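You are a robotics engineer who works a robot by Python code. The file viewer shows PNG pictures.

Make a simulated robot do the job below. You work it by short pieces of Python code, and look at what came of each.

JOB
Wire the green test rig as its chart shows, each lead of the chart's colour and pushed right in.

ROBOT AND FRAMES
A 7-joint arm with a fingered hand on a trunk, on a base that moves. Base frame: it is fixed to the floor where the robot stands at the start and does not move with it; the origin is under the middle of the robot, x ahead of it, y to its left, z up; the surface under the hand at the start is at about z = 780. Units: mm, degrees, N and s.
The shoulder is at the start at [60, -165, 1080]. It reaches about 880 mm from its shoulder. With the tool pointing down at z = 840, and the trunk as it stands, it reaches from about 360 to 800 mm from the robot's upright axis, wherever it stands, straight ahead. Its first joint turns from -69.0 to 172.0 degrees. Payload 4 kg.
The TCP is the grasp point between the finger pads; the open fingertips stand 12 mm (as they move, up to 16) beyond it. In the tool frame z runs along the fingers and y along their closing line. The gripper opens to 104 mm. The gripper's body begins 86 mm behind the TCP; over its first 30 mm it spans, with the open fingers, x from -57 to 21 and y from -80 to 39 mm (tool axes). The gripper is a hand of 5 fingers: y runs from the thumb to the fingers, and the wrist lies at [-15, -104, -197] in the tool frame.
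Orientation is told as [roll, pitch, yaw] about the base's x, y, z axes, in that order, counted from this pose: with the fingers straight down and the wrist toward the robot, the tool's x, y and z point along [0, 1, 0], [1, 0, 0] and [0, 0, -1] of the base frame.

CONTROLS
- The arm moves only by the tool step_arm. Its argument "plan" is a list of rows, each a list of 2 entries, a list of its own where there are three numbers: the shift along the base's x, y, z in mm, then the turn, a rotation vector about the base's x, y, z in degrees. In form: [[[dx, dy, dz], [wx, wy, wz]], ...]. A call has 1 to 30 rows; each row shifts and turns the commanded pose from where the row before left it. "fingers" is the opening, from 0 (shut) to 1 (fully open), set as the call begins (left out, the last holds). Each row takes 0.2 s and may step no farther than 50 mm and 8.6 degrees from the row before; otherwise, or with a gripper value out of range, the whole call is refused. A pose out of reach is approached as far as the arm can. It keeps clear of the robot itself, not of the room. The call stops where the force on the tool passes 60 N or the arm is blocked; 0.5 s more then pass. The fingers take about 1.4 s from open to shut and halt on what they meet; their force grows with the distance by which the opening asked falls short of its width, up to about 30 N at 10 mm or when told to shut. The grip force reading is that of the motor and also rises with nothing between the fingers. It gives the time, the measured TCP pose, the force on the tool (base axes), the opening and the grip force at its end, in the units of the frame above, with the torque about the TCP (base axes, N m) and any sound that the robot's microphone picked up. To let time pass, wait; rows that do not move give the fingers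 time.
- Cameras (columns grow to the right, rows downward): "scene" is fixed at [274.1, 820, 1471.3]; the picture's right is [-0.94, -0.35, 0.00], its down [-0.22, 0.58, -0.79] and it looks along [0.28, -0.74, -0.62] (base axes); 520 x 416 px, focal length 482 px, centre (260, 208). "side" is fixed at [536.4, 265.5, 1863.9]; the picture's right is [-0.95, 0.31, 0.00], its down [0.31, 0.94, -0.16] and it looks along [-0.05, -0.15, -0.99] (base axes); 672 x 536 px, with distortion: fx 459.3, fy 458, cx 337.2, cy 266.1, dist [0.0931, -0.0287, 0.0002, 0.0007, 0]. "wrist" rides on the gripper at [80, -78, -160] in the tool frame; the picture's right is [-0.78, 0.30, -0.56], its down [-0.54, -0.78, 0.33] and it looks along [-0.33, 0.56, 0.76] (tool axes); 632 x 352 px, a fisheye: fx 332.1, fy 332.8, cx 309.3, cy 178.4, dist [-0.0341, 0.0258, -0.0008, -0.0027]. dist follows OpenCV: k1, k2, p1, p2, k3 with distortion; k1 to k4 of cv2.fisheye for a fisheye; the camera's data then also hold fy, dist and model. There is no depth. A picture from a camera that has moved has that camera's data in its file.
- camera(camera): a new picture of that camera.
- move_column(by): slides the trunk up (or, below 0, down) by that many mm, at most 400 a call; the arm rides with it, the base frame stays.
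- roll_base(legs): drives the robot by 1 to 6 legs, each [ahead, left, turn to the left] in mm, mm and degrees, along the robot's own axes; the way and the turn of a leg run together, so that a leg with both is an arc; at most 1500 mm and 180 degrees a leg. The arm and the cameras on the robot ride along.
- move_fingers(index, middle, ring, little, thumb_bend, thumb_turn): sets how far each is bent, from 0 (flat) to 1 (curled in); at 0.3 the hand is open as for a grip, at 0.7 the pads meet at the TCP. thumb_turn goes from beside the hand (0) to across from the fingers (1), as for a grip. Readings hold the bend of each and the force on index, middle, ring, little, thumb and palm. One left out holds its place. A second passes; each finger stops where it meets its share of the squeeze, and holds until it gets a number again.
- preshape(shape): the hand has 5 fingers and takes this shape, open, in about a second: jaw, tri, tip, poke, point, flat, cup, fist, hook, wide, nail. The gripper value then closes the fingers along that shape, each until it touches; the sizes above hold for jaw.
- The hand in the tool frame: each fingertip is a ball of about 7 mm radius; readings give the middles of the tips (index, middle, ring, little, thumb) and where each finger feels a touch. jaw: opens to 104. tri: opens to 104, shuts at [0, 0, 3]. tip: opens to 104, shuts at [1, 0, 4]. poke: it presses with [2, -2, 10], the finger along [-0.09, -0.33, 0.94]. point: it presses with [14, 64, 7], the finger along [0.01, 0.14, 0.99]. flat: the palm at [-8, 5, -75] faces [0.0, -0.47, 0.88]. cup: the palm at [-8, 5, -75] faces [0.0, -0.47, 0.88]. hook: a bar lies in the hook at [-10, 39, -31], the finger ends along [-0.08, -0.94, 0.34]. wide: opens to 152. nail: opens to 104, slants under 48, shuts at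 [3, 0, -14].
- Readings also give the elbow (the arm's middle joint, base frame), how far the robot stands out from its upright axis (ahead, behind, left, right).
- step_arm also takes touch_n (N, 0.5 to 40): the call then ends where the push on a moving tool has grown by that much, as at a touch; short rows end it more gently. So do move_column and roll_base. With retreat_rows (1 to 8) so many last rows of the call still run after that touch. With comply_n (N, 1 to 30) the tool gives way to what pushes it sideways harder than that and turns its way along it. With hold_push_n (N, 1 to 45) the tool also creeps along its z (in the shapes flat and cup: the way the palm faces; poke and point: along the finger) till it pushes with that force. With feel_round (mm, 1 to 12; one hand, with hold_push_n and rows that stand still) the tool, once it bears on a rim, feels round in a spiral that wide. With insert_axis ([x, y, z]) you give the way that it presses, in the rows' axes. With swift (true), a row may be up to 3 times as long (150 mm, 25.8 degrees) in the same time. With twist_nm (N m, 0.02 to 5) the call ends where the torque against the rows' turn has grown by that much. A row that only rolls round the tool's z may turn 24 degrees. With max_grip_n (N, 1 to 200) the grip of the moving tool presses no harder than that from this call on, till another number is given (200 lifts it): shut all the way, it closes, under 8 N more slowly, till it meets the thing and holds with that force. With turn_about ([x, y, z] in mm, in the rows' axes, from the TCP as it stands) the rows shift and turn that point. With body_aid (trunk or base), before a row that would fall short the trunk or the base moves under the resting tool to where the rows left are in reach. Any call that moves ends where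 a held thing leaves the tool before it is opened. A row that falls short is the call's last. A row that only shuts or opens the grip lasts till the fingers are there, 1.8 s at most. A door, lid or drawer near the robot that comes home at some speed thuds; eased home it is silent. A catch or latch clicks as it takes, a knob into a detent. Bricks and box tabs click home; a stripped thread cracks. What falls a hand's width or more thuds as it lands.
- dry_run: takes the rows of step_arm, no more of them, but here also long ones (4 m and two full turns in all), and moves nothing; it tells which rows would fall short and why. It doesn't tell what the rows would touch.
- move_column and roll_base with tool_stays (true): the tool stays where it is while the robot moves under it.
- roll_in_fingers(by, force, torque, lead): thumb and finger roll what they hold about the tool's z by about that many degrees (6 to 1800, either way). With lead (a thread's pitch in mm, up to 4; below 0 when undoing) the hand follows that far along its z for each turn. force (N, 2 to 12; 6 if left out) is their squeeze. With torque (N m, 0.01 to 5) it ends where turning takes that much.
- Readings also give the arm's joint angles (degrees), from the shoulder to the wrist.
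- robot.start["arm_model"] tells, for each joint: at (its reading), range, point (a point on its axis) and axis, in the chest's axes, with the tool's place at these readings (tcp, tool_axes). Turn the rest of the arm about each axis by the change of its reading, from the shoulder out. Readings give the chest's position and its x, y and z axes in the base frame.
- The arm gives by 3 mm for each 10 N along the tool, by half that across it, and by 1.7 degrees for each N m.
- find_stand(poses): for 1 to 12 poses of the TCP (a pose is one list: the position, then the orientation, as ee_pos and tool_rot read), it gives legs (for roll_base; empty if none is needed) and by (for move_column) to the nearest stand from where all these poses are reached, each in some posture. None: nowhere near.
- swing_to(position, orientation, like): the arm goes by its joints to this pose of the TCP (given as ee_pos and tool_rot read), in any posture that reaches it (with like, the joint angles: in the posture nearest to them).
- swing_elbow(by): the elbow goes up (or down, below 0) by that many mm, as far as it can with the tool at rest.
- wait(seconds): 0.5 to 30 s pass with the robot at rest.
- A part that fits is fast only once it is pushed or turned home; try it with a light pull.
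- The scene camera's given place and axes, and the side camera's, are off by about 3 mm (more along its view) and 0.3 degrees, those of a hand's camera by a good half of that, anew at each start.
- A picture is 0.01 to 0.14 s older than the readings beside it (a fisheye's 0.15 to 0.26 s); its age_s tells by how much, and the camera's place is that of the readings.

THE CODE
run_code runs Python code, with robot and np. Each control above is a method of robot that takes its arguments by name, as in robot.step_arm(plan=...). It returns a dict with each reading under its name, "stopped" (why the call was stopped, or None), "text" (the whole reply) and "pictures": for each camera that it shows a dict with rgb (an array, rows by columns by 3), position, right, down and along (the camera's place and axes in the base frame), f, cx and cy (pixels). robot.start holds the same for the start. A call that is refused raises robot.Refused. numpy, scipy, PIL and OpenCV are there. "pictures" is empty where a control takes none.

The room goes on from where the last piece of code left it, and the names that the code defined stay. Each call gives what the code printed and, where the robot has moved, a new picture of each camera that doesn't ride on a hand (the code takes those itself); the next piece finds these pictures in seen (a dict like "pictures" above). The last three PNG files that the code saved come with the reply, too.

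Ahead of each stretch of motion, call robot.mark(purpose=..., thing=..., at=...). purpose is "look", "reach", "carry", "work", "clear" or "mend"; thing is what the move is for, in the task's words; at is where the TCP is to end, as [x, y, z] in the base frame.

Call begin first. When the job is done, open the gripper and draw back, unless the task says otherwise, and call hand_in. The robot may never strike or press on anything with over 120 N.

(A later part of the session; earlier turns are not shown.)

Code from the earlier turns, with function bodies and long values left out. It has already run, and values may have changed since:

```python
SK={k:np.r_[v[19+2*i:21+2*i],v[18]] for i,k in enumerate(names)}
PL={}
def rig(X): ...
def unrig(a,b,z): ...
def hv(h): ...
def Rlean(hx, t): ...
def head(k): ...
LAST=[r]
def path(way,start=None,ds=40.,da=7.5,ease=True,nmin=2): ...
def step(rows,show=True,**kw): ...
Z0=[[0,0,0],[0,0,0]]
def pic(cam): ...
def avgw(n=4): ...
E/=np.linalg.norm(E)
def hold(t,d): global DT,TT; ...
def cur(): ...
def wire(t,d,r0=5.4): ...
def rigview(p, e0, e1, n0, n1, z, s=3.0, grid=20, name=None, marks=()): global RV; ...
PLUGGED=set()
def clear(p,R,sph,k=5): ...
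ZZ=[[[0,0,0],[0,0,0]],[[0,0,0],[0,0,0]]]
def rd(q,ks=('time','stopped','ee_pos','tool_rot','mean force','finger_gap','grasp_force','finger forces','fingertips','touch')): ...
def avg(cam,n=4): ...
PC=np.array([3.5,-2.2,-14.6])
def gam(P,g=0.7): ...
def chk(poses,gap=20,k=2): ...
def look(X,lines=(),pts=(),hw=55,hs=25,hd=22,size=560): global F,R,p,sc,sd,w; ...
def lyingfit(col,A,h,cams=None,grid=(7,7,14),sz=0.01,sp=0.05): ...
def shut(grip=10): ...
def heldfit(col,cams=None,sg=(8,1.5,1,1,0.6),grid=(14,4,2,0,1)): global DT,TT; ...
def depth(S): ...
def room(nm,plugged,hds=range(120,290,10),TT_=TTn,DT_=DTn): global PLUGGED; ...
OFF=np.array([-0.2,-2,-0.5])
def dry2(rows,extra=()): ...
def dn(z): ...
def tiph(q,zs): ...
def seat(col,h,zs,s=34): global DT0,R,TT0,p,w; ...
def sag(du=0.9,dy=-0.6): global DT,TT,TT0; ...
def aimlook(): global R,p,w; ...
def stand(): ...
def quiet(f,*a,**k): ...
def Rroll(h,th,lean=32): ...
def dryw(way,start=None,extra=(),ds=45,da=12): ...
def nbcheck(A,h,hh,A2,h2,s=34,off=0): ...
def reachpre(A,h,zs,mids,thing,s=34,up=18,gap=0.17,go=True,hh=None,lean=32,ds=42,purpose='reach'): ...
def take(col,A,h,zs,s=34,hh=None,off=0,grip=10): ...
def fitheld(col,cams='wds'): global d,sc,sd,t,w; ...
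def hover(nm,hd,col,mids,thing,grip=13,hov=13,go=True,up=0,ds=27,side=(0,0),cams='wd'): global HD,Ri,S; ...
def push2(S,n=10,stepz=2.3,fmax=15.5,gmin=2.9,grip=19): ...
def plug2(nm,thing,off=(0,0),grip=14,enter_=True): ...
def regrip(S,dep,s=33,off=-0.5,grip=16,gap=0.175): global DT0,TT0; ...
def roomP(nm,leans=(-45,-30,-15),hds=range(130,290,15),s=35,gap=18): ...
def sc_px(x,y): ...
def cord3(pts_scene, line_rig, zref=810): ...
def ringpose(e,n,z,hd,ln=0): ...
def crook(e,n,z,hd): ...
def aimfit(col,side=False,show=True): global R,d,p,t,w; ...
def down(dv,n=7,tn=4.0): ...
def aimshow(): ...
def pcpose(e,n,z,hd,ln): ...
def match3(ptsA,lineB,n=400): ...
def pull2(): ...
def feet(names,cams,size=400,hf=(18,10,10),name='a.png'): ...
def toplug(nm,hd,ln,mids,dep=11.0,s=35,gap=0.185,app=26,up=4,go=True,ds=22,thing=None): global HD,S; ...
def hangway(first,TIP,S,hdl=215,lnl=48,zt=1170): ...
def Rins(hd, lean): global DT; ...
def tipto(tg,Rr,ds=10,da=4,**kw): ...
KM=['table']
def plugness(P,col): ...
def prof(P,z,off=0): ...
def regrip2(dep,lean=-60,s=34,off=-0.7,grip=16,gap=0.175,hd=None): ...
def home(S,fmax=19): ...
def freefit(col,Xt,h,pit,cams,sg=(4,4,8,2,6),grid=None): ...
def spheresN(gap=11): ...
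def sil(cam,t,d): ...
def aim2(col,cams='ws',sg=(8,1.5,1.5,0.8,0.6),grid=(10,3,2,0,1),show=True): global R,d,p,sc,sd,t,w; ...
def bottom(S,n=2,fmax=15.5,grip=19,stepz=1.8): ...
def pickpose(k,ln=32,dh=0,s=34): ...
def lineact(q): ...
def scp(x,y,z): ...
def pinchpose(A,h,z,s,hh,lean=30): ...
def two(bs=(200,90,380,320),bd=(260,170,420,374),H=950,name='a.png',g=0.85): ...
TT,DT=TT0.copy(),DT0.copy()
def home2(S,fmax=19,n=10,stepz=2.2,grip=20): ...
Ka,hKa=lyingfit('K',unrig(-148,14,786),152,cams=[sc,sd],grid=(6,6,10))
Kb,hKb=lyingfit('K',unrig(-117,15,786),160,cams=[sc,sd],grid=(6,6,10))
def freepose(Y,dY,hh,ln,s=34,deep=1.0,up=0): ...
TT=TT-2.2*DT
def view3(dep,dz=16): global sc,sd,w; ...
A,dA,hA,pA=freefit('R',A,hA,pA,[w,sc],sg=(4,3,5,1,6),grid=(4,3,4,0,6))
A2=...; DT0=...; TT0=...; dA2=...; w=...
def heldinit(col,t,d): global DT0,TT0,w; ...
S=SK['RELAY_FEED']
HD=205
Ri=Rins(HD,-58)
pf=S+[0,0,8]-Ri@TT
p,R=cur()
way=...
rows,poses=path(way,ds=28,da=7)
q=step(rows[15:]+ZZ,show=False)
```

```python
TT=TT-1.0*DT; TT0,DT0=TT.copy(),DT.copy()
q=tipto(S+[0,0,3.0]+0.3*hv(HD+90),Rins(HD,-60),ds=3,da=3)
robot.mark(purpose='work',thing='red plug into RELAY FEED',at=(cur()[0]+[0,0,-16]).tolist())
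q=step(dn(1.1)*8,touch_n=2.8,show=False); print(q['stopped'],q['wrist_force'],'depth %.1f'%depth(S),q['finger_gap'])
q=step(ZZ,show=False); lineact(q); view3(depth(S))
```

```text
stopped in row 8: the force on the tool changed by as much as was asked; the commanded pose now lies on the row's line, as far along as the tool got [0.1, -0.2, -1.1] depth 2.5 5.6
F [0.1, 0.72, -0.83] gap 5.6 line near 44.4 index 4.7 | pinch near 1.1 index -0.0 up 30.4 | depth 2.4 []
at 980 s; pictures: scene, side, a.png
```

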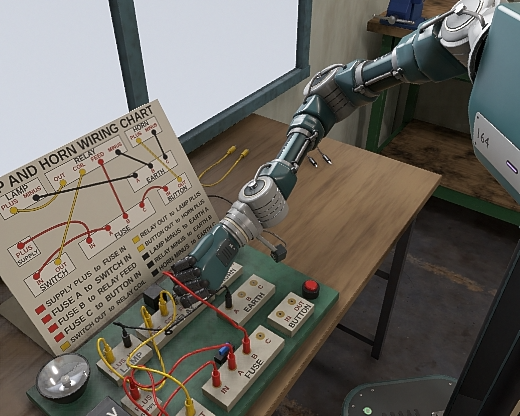

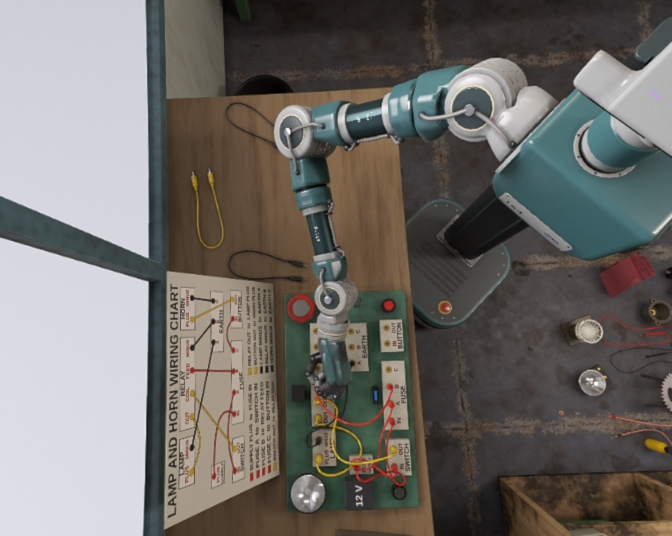

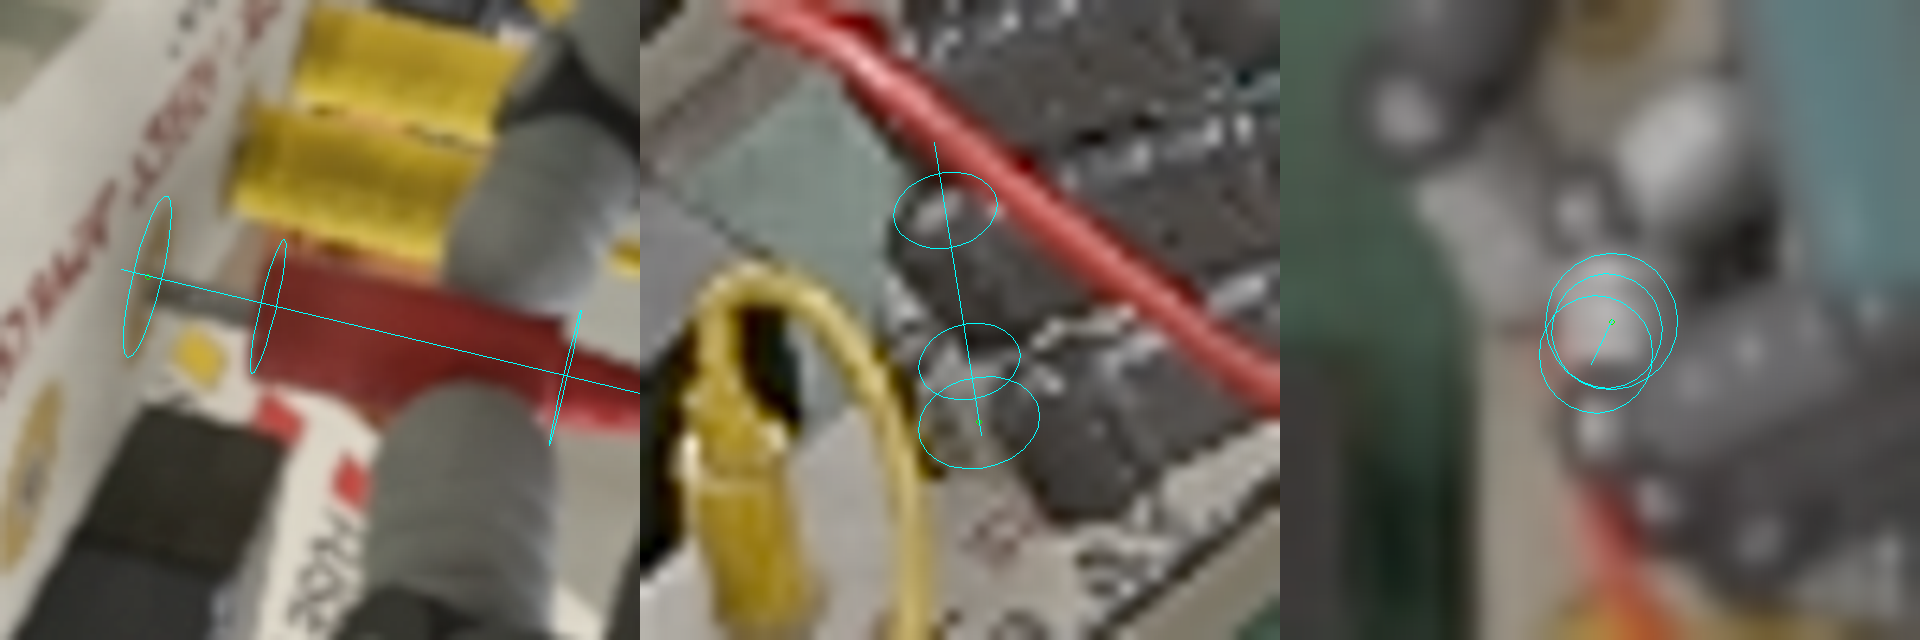

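```python
q=step(dn(1.6)+ZZ,show=False,max_grip_n=19); lineact(q)
q=step(dn(1.8)+ZZ,show=False); lineact(q)
r_=home2(S,n=11) if depth(S)>3.5 else 'not in'; print(r_)
if r_=='home': pull2()
view3(13.4,14); print(LAST[0].get('touch'))
```

```text
F [0.34, -0.17, 2.38] gap 5.3 line near 31.0 index 4.6 | pinch near 0.3 index 0.3 up 29.5 | depth 3.9 []
F [0.16, 0.08, 4.15] gap 5.1 line near -6.3 index 4.9 | pinch near -0.6 index 1.4 up 28.3 | depth 5.2 []
F [0.51, 0.18, 3.23] gap 5.1 line near 6.7 index 2.7 | pinch near -0.3 index 0.4 up 25.2 | depth 7.9 []
F [1.06, 0.25, 4.88] gap 5.1 line near 9.9 index 7.2 | pinch near -0.3 index 1.3 up 25.6 | depth 7.9 []
F [0.85, -0.31, 7.96] gap 5.1 line near 6.0 index 5.5 | pinch near 0.7 index 2.3 up 24.0 | depth 9.6 []
F [0.93, -0.94, 9.71] gap 5.1 line near 3.9 index 6.4 | pinch near -0.5 index 1.9 up 23.9 | depth 10.0 []
F [0.05, -0.8, 12.49] gap 5.4 line near 0.0 index 2.3 | pinch near 0.0 index 1.2 up 22.7 | depth 11.5 []
F [0.14, -1.33, 13.39] gap 5.5 line near -0.2 index 3.7 | pinch near -0.6 index 1.2 up 21.7 | depth 12.6 []
F [-0.11, -1.19, 12.98] gap 5.8 line near -1.9 index 5.1 | pinch near -0.4 index 0.9 up 18.5 | depth 16.0 [('heard', 'snap')]
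F [1.25, -0.96, 13.35] gap 5.8 line near 0.4 index 1.4 | pinch near 0.4 index -0.1 up 17.6 | depth 16.5 []
F [1.53, -0.59, 13.89] gap 5.8 line near 2.6 index 1.4 | pinch near 0.7 index -0.2 up 17.1 | depth 16.6 []
home
pull [-1.46, 1.41, -3.81] 5.3 depth 14.5 []
[[3.8, 4.7, -12.8], None, None, None, [3.2, -6.2, -13.6]]
at 990 s; pictures: scene, side, a.png
```

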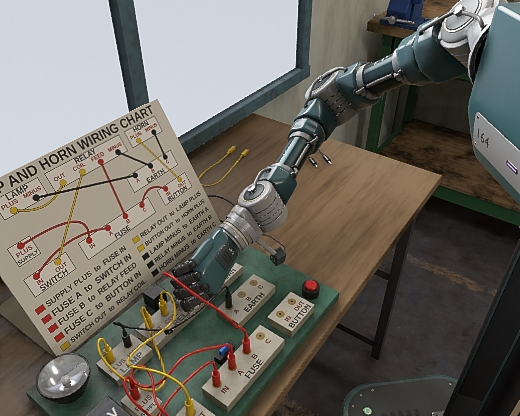

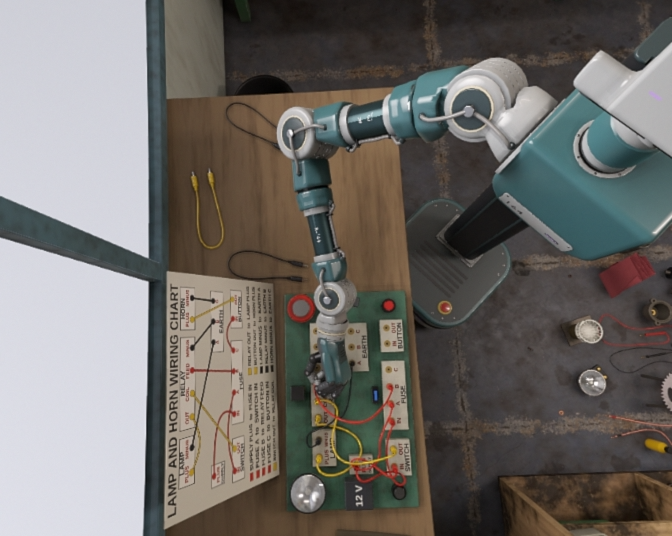

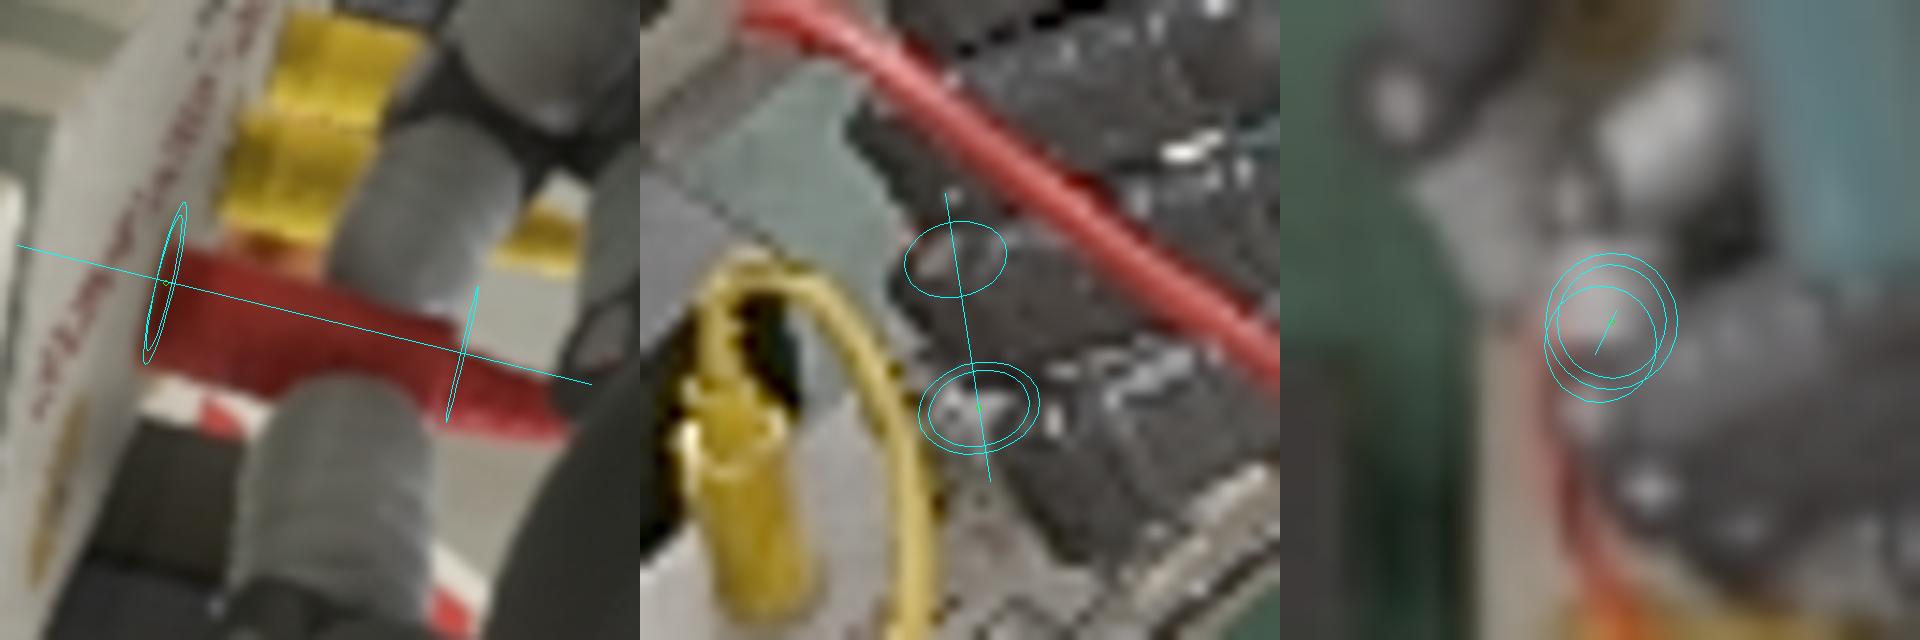

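```python
PLUGGED.add('RELAY_FEED'); P0=set(PLUGGED)
def best(nm,pl):
    r_=room(nm,P0|set(pl),hds=range(150,300,5)); good=[(h,min(a,b)) for h,a,b,c in r_]
    print(nm,'after',pl,'|',' '.join('%d:%.0f'%g for g in good if g[1]>-1))
best('RELAY_MINUS',[]); best('RELAY_MINUS',['EARTH_B']); best('EARTH_B',[]); best('EARTH_B',['RELAY_MINUS'])
a9=['RELAY_MINUS','EARTH_B']
best('FUSE_C',a9); best('FUSE_C',a9+['BUTTON_IN']); best('BUTTON_IN',a9); best('BUTTON_IN',a9+['FUSE_C'])
a4=a9+['FUSE_C','BUTTON_IN']
best('HORN_PLUS',a4); best('HORN_PLUS',a4+['BUTTON_OUT']); best('BUTTON_OUT',a4+['HORN_PLUS'])
a7=a4+['HORN_PLUS','BUTTON_OUT']
best('HORN_MINUS',a7); best('HORN_MINUS',a7+['EARTH_C']); best('EARTH_C',a7); best('EARTH_C',a7+['HORN_MINUS'])
best('HORN_PLUS',a4+['HORN_MINUS','EARTH_C'])
print(PL.keys()); 
for k in PL:
    try: print(k,rig(PL[k][0]+OFF),head(k))
    except Exception as e: print(k,e)
```

```text
RELAY_MINUS after [] | 175:-0 185:3 190:1 195:-0 200:1 205:4 210:7 215:7 220:8 225:11 230:12 235:12 240:12 245:8 250:4 255:7
RELAY_MINUS after ['EARTH_B'] | 175:-0 185:3 190:1 195:-0 200:1 205:4 210:7 215:6 220:6 225:8 230:11 235:12 240:12 245:8 250:4 255:7
EARTH_B after [] | 175:0 180:3 185:6 190:9 195:12 200:12 205:12 210:12 215:12 220:12 225:12 230:12 235:12 240:12 245:12 250:12 255:12 260:12 265:12 270:11 275:1 285:2 290:10 295:4
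EARTH_B after ['RELAY_MINUS'] | 175:0 180:3 185:6 190:9 195:12 200:12 205:12 210:12 215:12 220:12 225:12 230:12 235:12 240:12 245:12 250:12 255:12 260:12 265:12 270:11 275:1 285:2 290:10 295:4
FUSE_C after ['RELAY_MINUS', 'EARTH_B'] | 175:1 180:4 185:6 190:9 195:12 200:12 205:12 210:12 215:12 220:12 225:12 230:12 235:12 240:12 245:12 250:12 255:12 260:12 265:12 270:12 275:1 295:2
FUSE_C after ['RELAY_MINUS', 'EARTH_B', 'BUTTON_IN'] | 175:1 180:2 225:1 230:4 235:6 240:9 245:12 250:12 255:12 260:12 265:11 270:8 275:1
BUTTON_IN after ['RELAY_MINUS', 'EARTH_B'] | 150:12 155:12 160:12 165:12 170:12 175:12 180:12 185:12 190:12 195:12 200:12 205:12 210:12 215:12 220:12 225:12 230:12 235:12 240:12 245:12 250:12 255:12 260:12 265:12 270:12 275:12
BUTTON_IN after ['RELAY_MINUS', 'EARTH_B', 'FUSE_C'] | 155:2 160:6 165:10 170:12 175:12 180:12 185:12 190:12 195:12 200:12 205:12 210:12 215:12 220:12 225:12 230:12 235:12 240:12 245:12 250:12 255:12 260:12 265:12 270:12 275:12
HORN_PLUS after ['RELAY_MINUS', 'EARTH_B', 'FUSE_C', 'BUTTON_IN'] | 160:-0 175:4 180:2 185:0 190:0 195:2 200:6 205:6 210:7 215:9 220:12 225:12 230:12 235:12 240:12 245:12 250:12 255:7
HORN_PLUS after ['RELAY_MINUS', 'EARTH_B', 'FUSE_C', 'BUTTON_IN', 'BUTTON_OUT'] | 160:-0 175:4 180:2 185:0 190:0 195:2 200:6 205:6 210:7 215:9 220:12 225:12 230:12 235:12 240:12 245:12 250:12 255:7
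BUTTON_OUT after ['RELAY_MINUS', 'EARTH_B', 'FUSE_C', 'BUTTON_IN', 'HORN_PLUS'] | 175:0 180:3 185:6 190:8 195:9 200:10 205:12 210:12 215:12 220:12 225:12 230:12 235:12 240:12 245:12 250:12 255:12 260:12 265:12 270:12 275:12 280:12 285:12 290:-0
HORN_MINUS after ['RELAY_MINUS', 'EARTH_B', 'FUSE_C', 'BUTTON_IN', 'HORN_PLUS', 'BUTTON_OUT'] | 175:0 180:-1 185:-1 190:-1 195:-1 200:-1 205:-1 210:-1 215:-1 220:-1 225:-1 230:-1 235:-1 240:0 245:2 250:4 255:6 260:8 265:9
HORN_MINUS after ['RELAY_MINUS', 'EARTH_B', 'FUSE_C', 'BUTTON_IN', 'HORN_PLUS', 'BUTTON_OUT', 'EARTH_C'] | 175:0 180:-1 185:-1 190:-1 195:-1 200:-1 205:-1 210:-1 215:-1 220:-1 225:-1 230:-1 235:-1 240:0 245:2 250:4 255:6 260:8 265:9
EARTH_C after ['RELAY_MINUS', 'EARTH_B', 'FUSE_C', 'BUTTON_IN', 'HORN_PLUS', 'BUTTON_OUT'] | 175:0 180:3 185:4 190:1 195:1 200:2 205:6 210:8 215:8 220:10 225:12 230:12 235:12 240:12 245:12 250:12 255:12 260:12 265:12 270:12 275:12 280:12 285:12 290:11 295:4
EARTH_C after ['RELAY_MINUS', 'EARTH_B', 'FUSE_C', 'BUTTON_IN', 'HORN_PLUS', 'BUTTON_OUT', 'HORN_MINUS'] | 175:0 180:3 185:4 190:1 195:1 200:2 205:6 210:8 215:8 220:10 225:12 230:12 235:12 240:12 245:12 250:12 255:12 260:12 265:12 270:12 275:12 280:12 285:10 290:9 295:4
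HORN_PLUS after ['RELAY_MINUS', 'EARTH_B', 'FUSE_C', 'BUTTON_IN', 'HORN_MINUS', 'EARTH_C'] | 215:-1 220:2 225:4 230:5 235:3 240:2 245:1 250:1 255:1
dict_keys(['Y1a', 'Y1b', 'K1a', 'K1b', 'K2a', 'K2b', 'R1a', 'R1b', 'R2a', 'R2b', 'R3a', 'R3b', 'R4a', 'R4b', 'K3a', 'K3b', 'Y2a', 'Y2b', 'Y3a', 'Y3b'])
Y1a [-239.11   72.88  785.5 ] -17.22399947417101
Y1b [-198.42   71.41  785.5 ] -16.750995869839752
K1a [-161.05   13.7   785.5 ] 156.01836388786342
K1b [-121.45   20.27  785.5 ] 156.39472359044322
K2a [-248.05   98.46  785.5 ] 163.8791295595145
K2b [-208.22   98.15  785.5 ] 164.85309140998072
R1a [-353.77   43.76  785.5 ] 178.36860491402703
R1b [-316.67   32.68  785.5 ] -178.3787488291326
R2a [-358.28 -132.17  785.5 ] -138.8598933648915
R2b [-336.69 -166.65  785.5 ] -139.07815961147062
R3a [-428.19 -152.99  785.5 ] 168.4559458278368
R3b [-389.69 -159.32  785.5 ] 169.15979606314923
R4a [-526.69 -168.06  785.5 ] -177.8493447486877
R4b [-491.   -182.68  785.5 ] -177.19995786626487
K3a [-474.3    36.03  785.5 ] 131.80619562164406
K3b [-438.77   57.    785.5 ] 130.4943194407987
Y2a [-404.44  126.6   785.5 ] 102.12660976775796
Y2b [-385.04  161.31  785.5 ] 102.65671195638039
Y3a [-397.68  291.4   785.5 ] -96.58405486512332
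Y3b [-405.96  252.15  785.5 ] -95.87224358678583
at 990 s; pictures: none, as the robot has not moved
```

```python
sc=avg('scene',10); sd=avg('side',10); KM[0]='table'
Ka,hKa=lyingfit('K',Ka,hKa,cams=[sc,sd],grid=(3,3,5)); Kb,hKb=lyingfit('K',Kb,hKb,cams=[sc,sd],grid=(3,3,5)); print(rig(Ka),hKa,rig(Kb),hKb)
def nbclear(pg,Rg,others,gap=18,k=3):
    out=[]
    for nm,(c,rad) in spheresN(gap).items():
        X=pg+Rg@np.array(c)
        for K_,h_ in others:
            s_=np.clip((K_-X)@hv(h_),13,42); out.append((round(float(np.linalg.norm(X-(K_-s_*hv(h_)))-rad-6),1),nm))
    return sorted(out)[:k]
for ln in (22,30):
  for dh in (-24,-12,0,12,24):
    g=pinchpose(Ka,hKa,788.5,34,hKa+dh,ln); print(ln,dh,nbclear(*g,[(Kb,hKb)]),[c for c in clear(*g,spheresN(18),8) if c[2]!='table'][:1])
rigview(gam(sd,0.8),-560,-60,-80,330,786,s=2.4,grid=50,name='a.png',marks=[Ka,Kb])
```

```text
edges [0, 28] rms 0.54 x [-0.08  0.22 -1.5  -0.    0.  ] sd [0.91 0.48 2.35 0.01 0.05] bias [0.   0.45]
edges [0, 20] rms 0.40 x [-2.06  0.49 -3.87 -0.    0.  ] sd [1.23 0.77 2.61 0.01 0.05] bias [ 0.   -0.04]
[-153.8    19.29  786.  ] 146.0846304996776 [-117.53   22.55  786.  ] 150.87828972449898
22 -24 [(5.6, 'iDIP'), (12.5, 'itip'), (16.7, 'iPIP')] []
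22 -12 [(-0.2, 'iDIP'), (10.9, 'itip'), (11.1, 'iPIP')] []
22 0 [(-3.9, 'iDIP'), (7.4, 'iPIP'), (10.2, 'itip')] []
22 12 [(-4.2, 'iDIP'), (4.8, 'mPIP'), (6.5, 'iPIP')] []
22 24 [(-3.5, 'iDIP'), (1.2, 'mPIP'), (6.3, 'iPIP')] []
30 -24 [(6.2, 'iDIP'), (12.4, 'itip'), (17.8, 'iPIP')] []
30 -12 [(0.2, 'iDIP'), (10.8, 'itip'), (11.8, 'iPIP')] []
30 0 [(-3.9, 'iDIP'), (7.3, 'iPIP'), (10.2, 'itip')] []
30 12 [(-4.5, 'iDIP'), (3.7, 'mPIP'), (5.4, 'iPIP')] []
30 24 [(-3.9, 'iDIP'), (-1.0, 'mPIP'), (5.4, 'iPIP')] []
at 990 s; pictures: a.png
```

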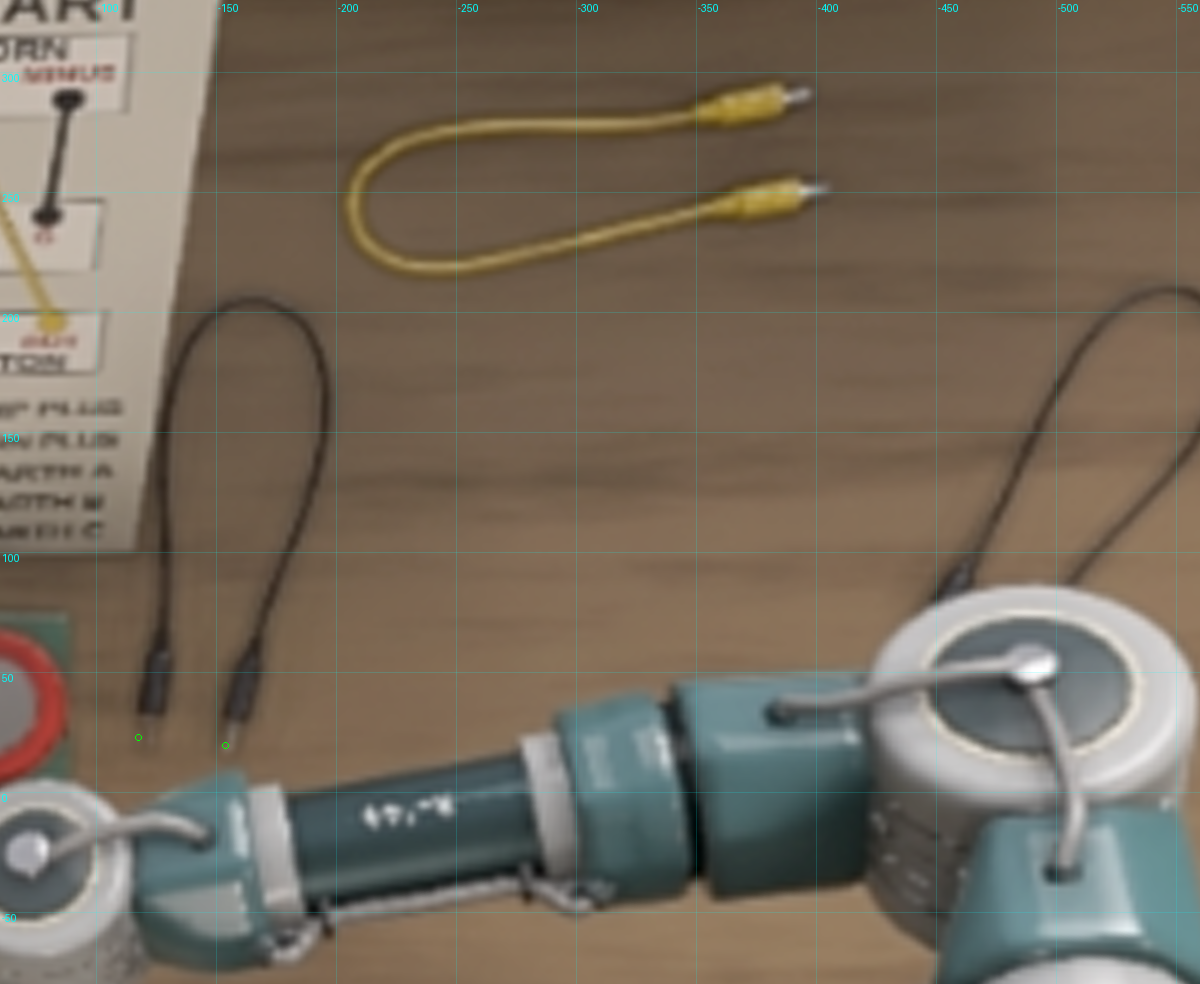

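```python
Ka=unrig(-155,17.5,785.9); hKa=149; Kb=unrig(-121.5,19,785.9); hKb=157
p,R=cur(); pre=pinchpose(Ka,hKa,788.5+22,34,hKa-18,29)
way=[(p+10*hv(HD)+[0,0,9],R),(p+24*hv(HD)+[0,0,46],Rlean(HD,-55)),pcpose(10,-25,950,185,-25),pcpose(-120,30,915,148,15),(pre[0]+[0,0,40],pre[1]),pre]
r1,po1=path(way[:2],ds=14,da=5,ease=False); r2,po2=path(way[2:],start=po1[-1],ds=36,da=7.5); chk(po1[2:]+po2,18); print(len(r1),len(r2))
if dry2(r1+r2,dn(24)):
    robot.mark(purpose='clear',thing='red plug in RELAY FEED',at=way[1][0].tolist())
    q=step([[[0,0,-1.5],[0,0,0]],Z0],fingers=0.17,show=False)
    q=step(r1,show=False); rd(q,('stopped','wrist_force','finger forces'))
    robot.mark(purpose='reach',thing='plug of a black lead',at=(pre[0]-[0,0,22]).tolist())
    q=step(r2+ZZ,show=False); rd(q,('stopped','mean force','finger_gap','joint angles'))
    w=avgw(6); sc=avg('scene',5); sd=avg('side',4)
    Ka,hKa=lyingfit('K',Ka,hKa,cams=[w],grid=(4,4,6)); Kb,hKb=lyingfit('K',Kb,hKb,cams=[w],grid=(4,4,6)); print(rig(Ka),hKa,rig(Kb),hKb)
    look(Ka-24*hv(hKa),lines=wire(Ka,hv(hKa),6)+wire(Kb,hv(hKb),6),hw=100,hs=34,hd=34,size=640); two(bs=(100,220,300,406),bd=(280,290,430,490),H=900,name='b.png')
```

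```text
least clearance [((7.5, 'itip', 'RELAY_FEED'), 0), ((15.5, 'itip', 'RELAY_FEED'), 1), ((22.7, 'itip', 'table'), 20)]
4 17
stopped None; wrist_force [-0.2, -0.7, 0.9]; finger forces [0.0, 0.0, 0.0, 0.0, 0.0, 0.0]
stopped None; mean force [0.15, 0.03, -0.19]; finger_gap 18.6; joint angles [45.6, 82.4, -88.9, 103.3, 136.6, -14.1, -34.8]
edges [13] rms 0.38 x [ 2.1   0.6  -1.96 -0.   -0.  ] sd [0.17 0.13 0.51 0.01 0.05] bias [0.65]
edges [13] rms 0.41 x [ 1.47  0.58 -3.63 -0.    0.  ] sd [0.23 0.12 0.86 0.01 0.05] bias [0.55]
[-152.99   15.87  785.9 ] 147.04283751666836 [-119.06   17.86  785.9 ] 153.36992953665674
at 997 s; pictures: scene, side, a.png, b.png
```

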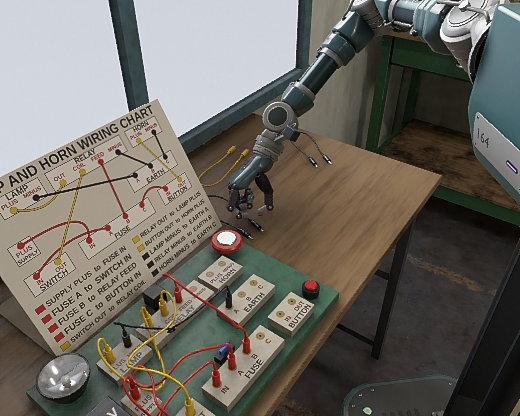

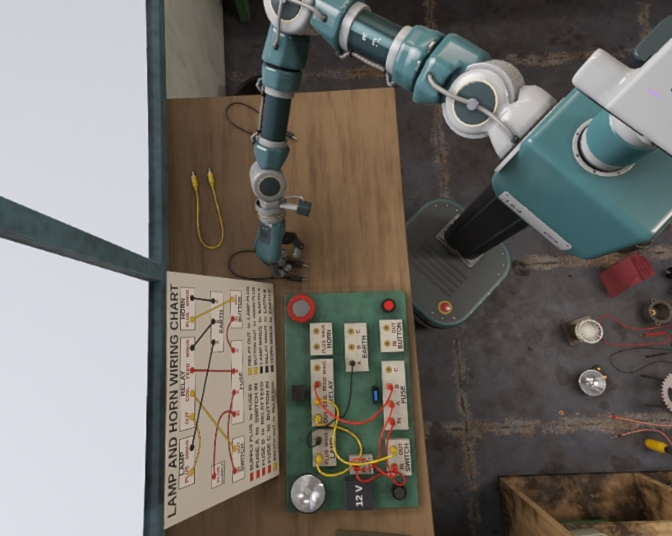

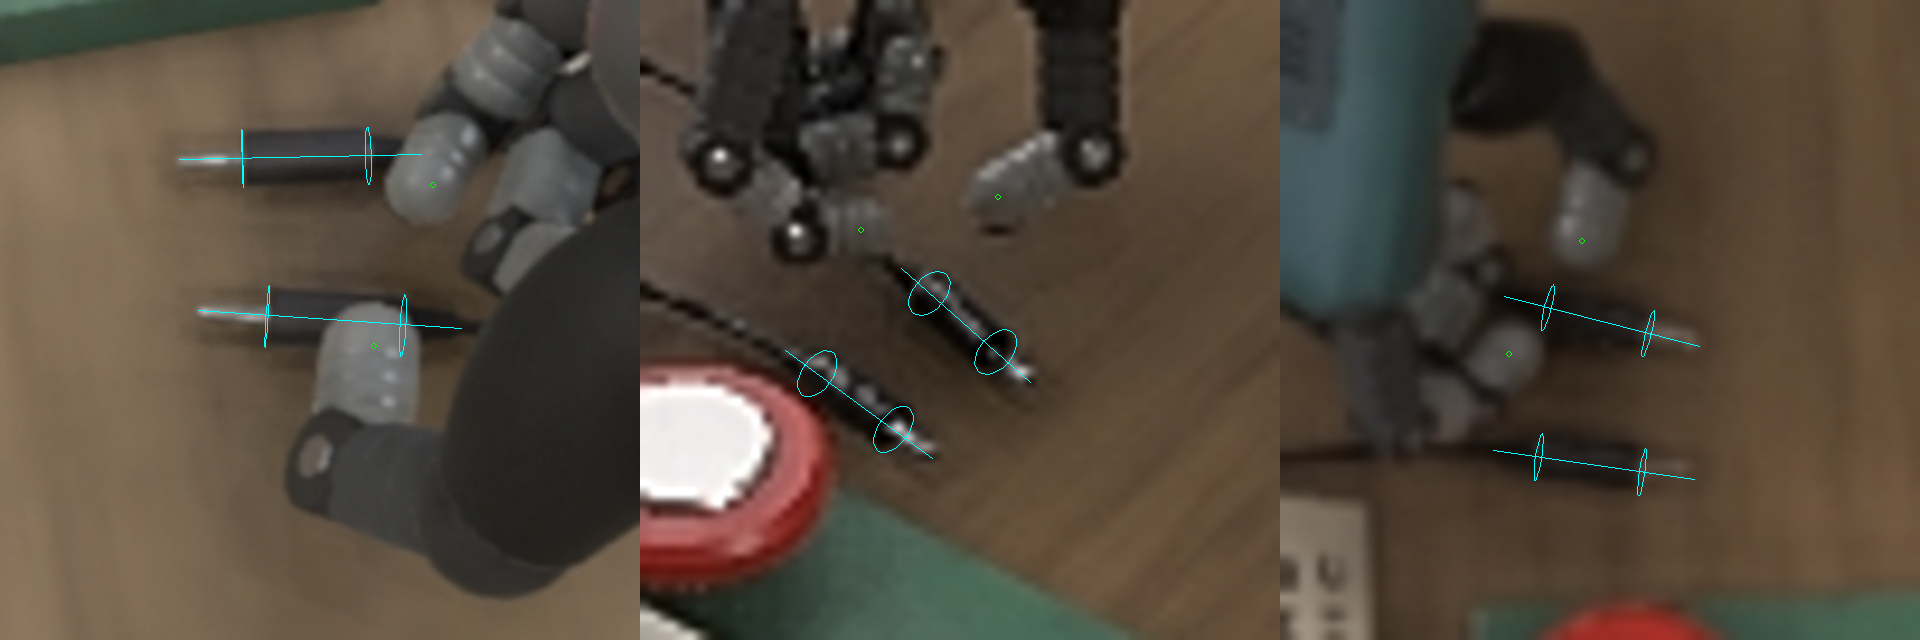

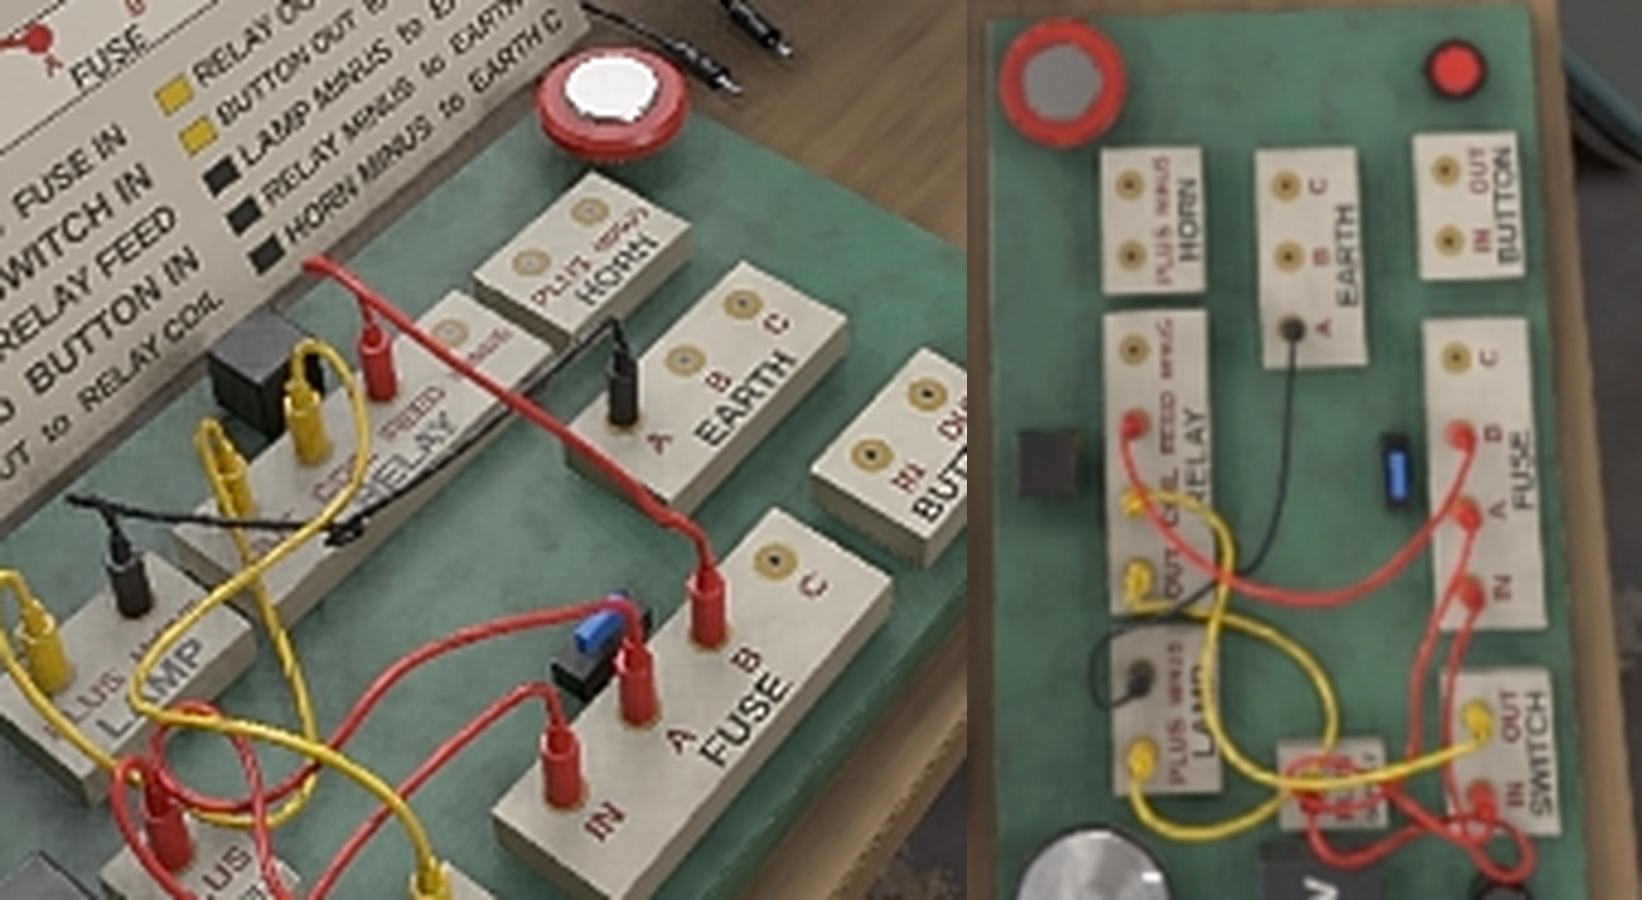

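```python
g=pinchpose(Ka,hKa,790,34,hKa-17,28)
rows=path([(g[0]+[0,0,10],g[1]),g],ds=5,da=3,ease=False)[0]
q=step(rows+dn(1.0)*6,touch_n=3.2,show=False); print(q['stopped'],tiph(q,780),q['wrist_force'],q['finger forces'],q.get('touch'))
if max(q['finger forces'][1:4])<1.2 and np.mean(tiph(q,780))<10.6:
    q=shut(11); print(tiph(q,780)); A,hA=seat('K',hKa-10,780,34)
else: look(Ka-24*hv(hKa),lines=wire(Ka,hv(hKa),6)+wire(Kb,hv(hKb),6),hw=100,hs=34,hd=34,size=640)
```

```text
stopped in row 9: the force on the tool changed by as much as was asked; the commanded pose now lies on the row's line, as far along as the tool got [7.4, 8.3] [-0.4, 0.1, 1.3] [0.0, 0.1, 0.0, 0.0, 1.2, 0.0] [None, None, None, None, [-1.7, -18.7, -6.9]]
ee_pos [574.4, 67.3, 773.7]; mean force [-0.27, -1.12, 4.08]; finger_gap 7.0; grasp_force 10.6; finger forces [9.3, 0.0, 0.1, 0.1, 11.1, 0.0]; fingertips [[3.4, 8.5, -14.1], [-8.3, -2.2, -59.6], [-25.0, -5.0, -64.7], [-37.4, -6.3, -69.7], [3.4, -12.3, -16.0]]; touch [[2.9, 5.1, -13.9], None, None, None, [3.3, -8.0, -10.8]]
[7.8, 9.4]
edges [15] rms 0.43 x [-1.46  0.4   1.67 -0.   -0.01] sd [0.16 0.19 0.73 0.3  0.7 ] bias [0.48]
TT [31.13 -6.48  2.13] DT [ 0.87 -0.15  0.46] s 32.5
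at 1002 s; pictures: scene, side, a.png
```

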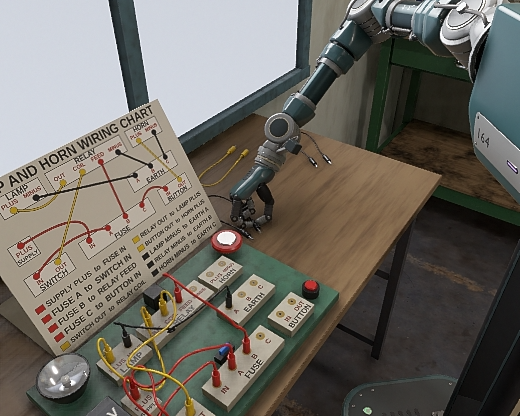

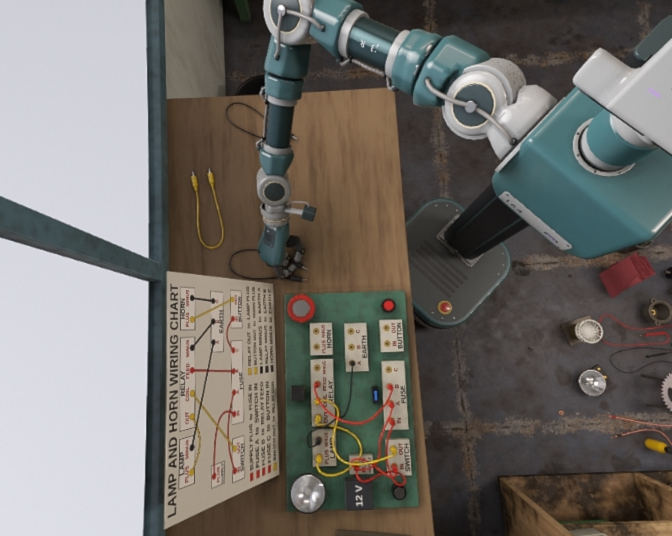

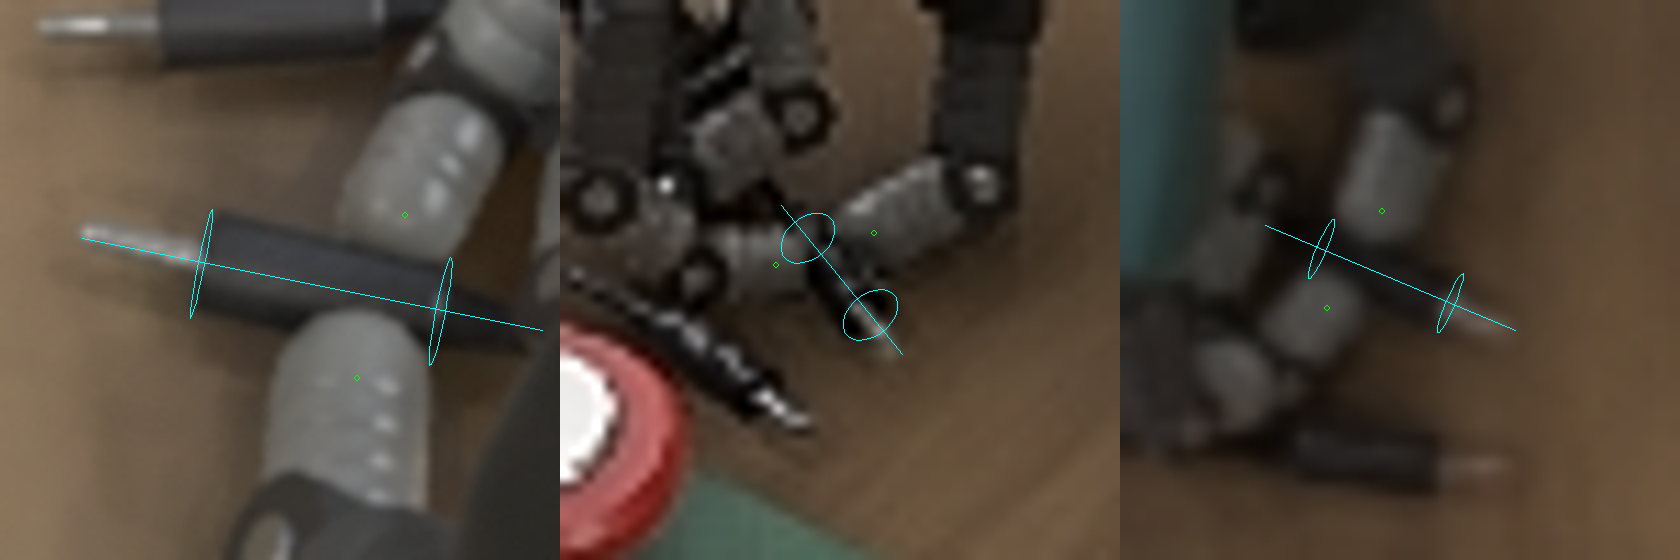

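```python
sag(); S=SK['EARTH_B']; HD=200; p,R=cur()
TIP=unrig(-168,-52,0); top=TIP+44*hv(205)+[0,0,1136]
way=[(p+[0,0,24],R),pcpose(-176,34,885,142,34),pcpose(-192,-25,1010,172,44),(top,Rlean(205,48))]
rows,poses=path(way,ds=24,da=7); chk(poses[2:],7); print(len(rows))
Ri=Rins(HD,-62); pf=S+[0,0,8]-Ri@TT
way2=[(unrig(-180,-88,1112),Rlean(205,46)),(unrig(-135,-98,1070),Rlean(204,38)),(unrig(-68,-105,1000),Rlean(203,12)),(unrig(0,-98,925),Rlean(201,-32)),(pf+[0,0,32]-6*E,Rlean(HD,-57)),(pf,Ri)]
print(dryw(way+way2,extra=dn(16))[0])
robot.mark(purpose='carry',thing='black lead to EARTH B',at=pf.tolist())
q=step(rows+ZZ,show=False); rd(q,('stopped','mean force','finger_gap','grasp_force'))
sc=avg('scene',2); sd=avg('side',2); two(bs=(200,90,380,320),bd=(260,170,420,374))
```

```text
least clearance [((29.9, 'itip', 'table'), 0), ((52.6, 'iPIP', 'horn'), 1), ((68.7, 'iDIP', 'horn'), 2)]
17
True
stopped None; mean force [0.03, -0.15, -0.62]; finger_gap 5.4; grasp_force 5.0
at 1007 s; pictures: scene, side, a.png
```

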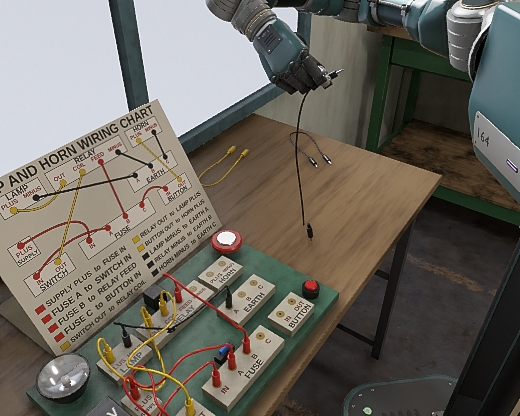

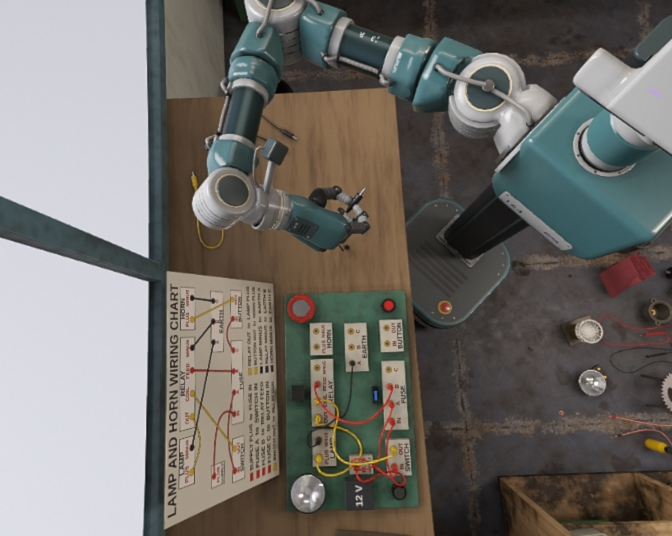

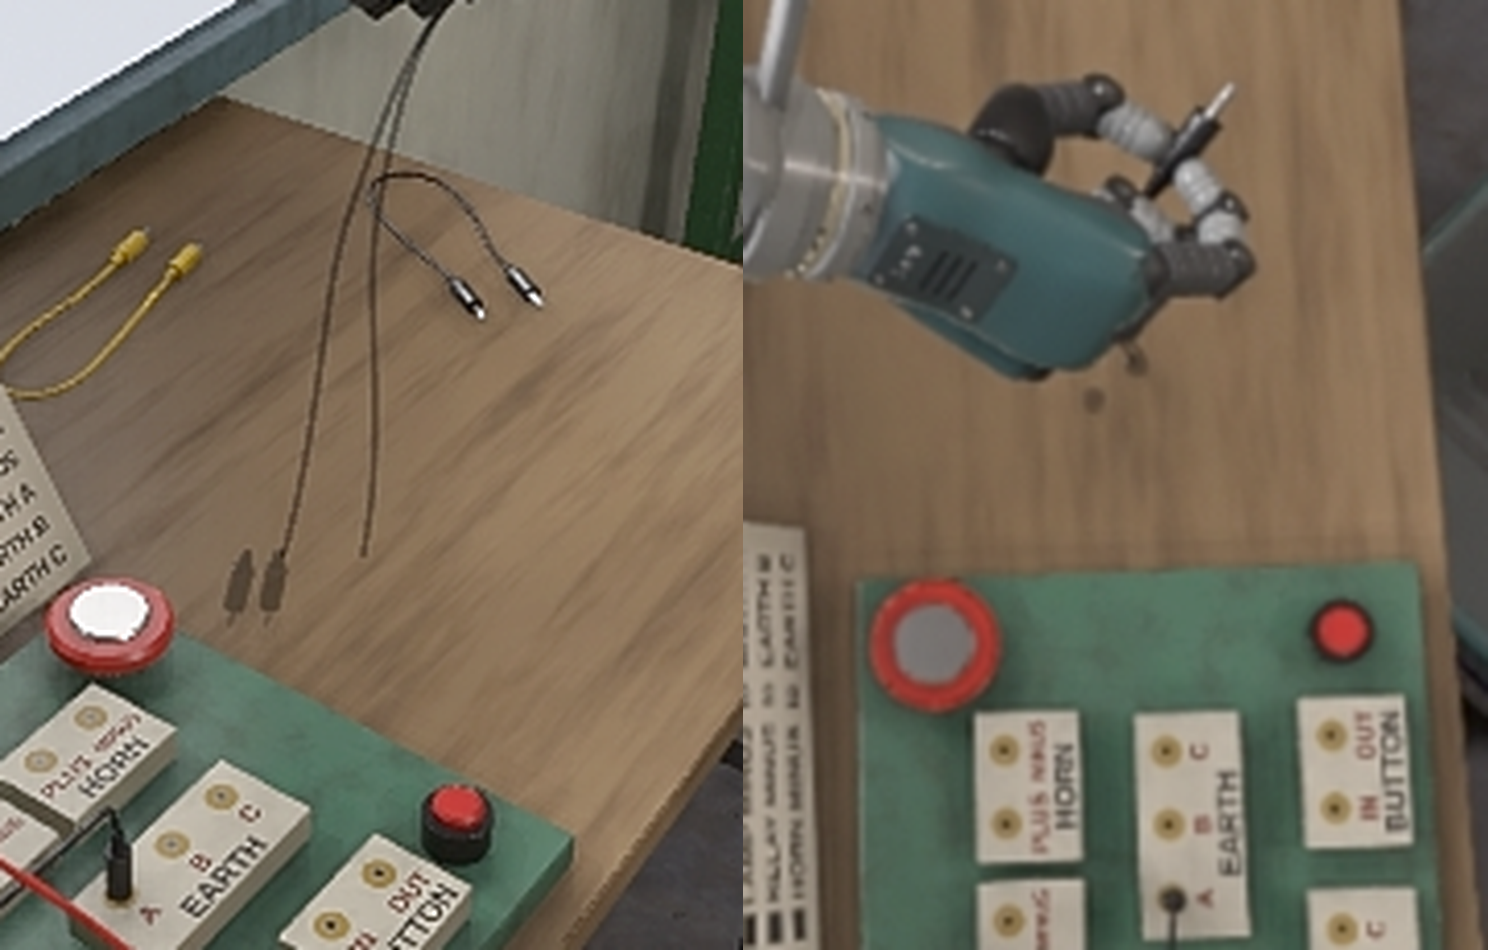

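```python
q=step(dn(2.5)*5+[Z0]*6,show=False)
sc=avg('scene',2); sd=avg('side',2); two(bs=(200,90,380,320),bd=(260,170,420,374)); rd(q,('ee_pos','finger_gap','grasp_force','touch'))
```

```text
ee_pos [439.1, 66.7, 1121.8]; finger_gap 5.4; grasp_force 4.7; touch [[2.1, 4.9, -12.1], None, None, None, [2.6, -6.4, -13.2]]
at 1010 s; pictures: scene, side, a.png
```

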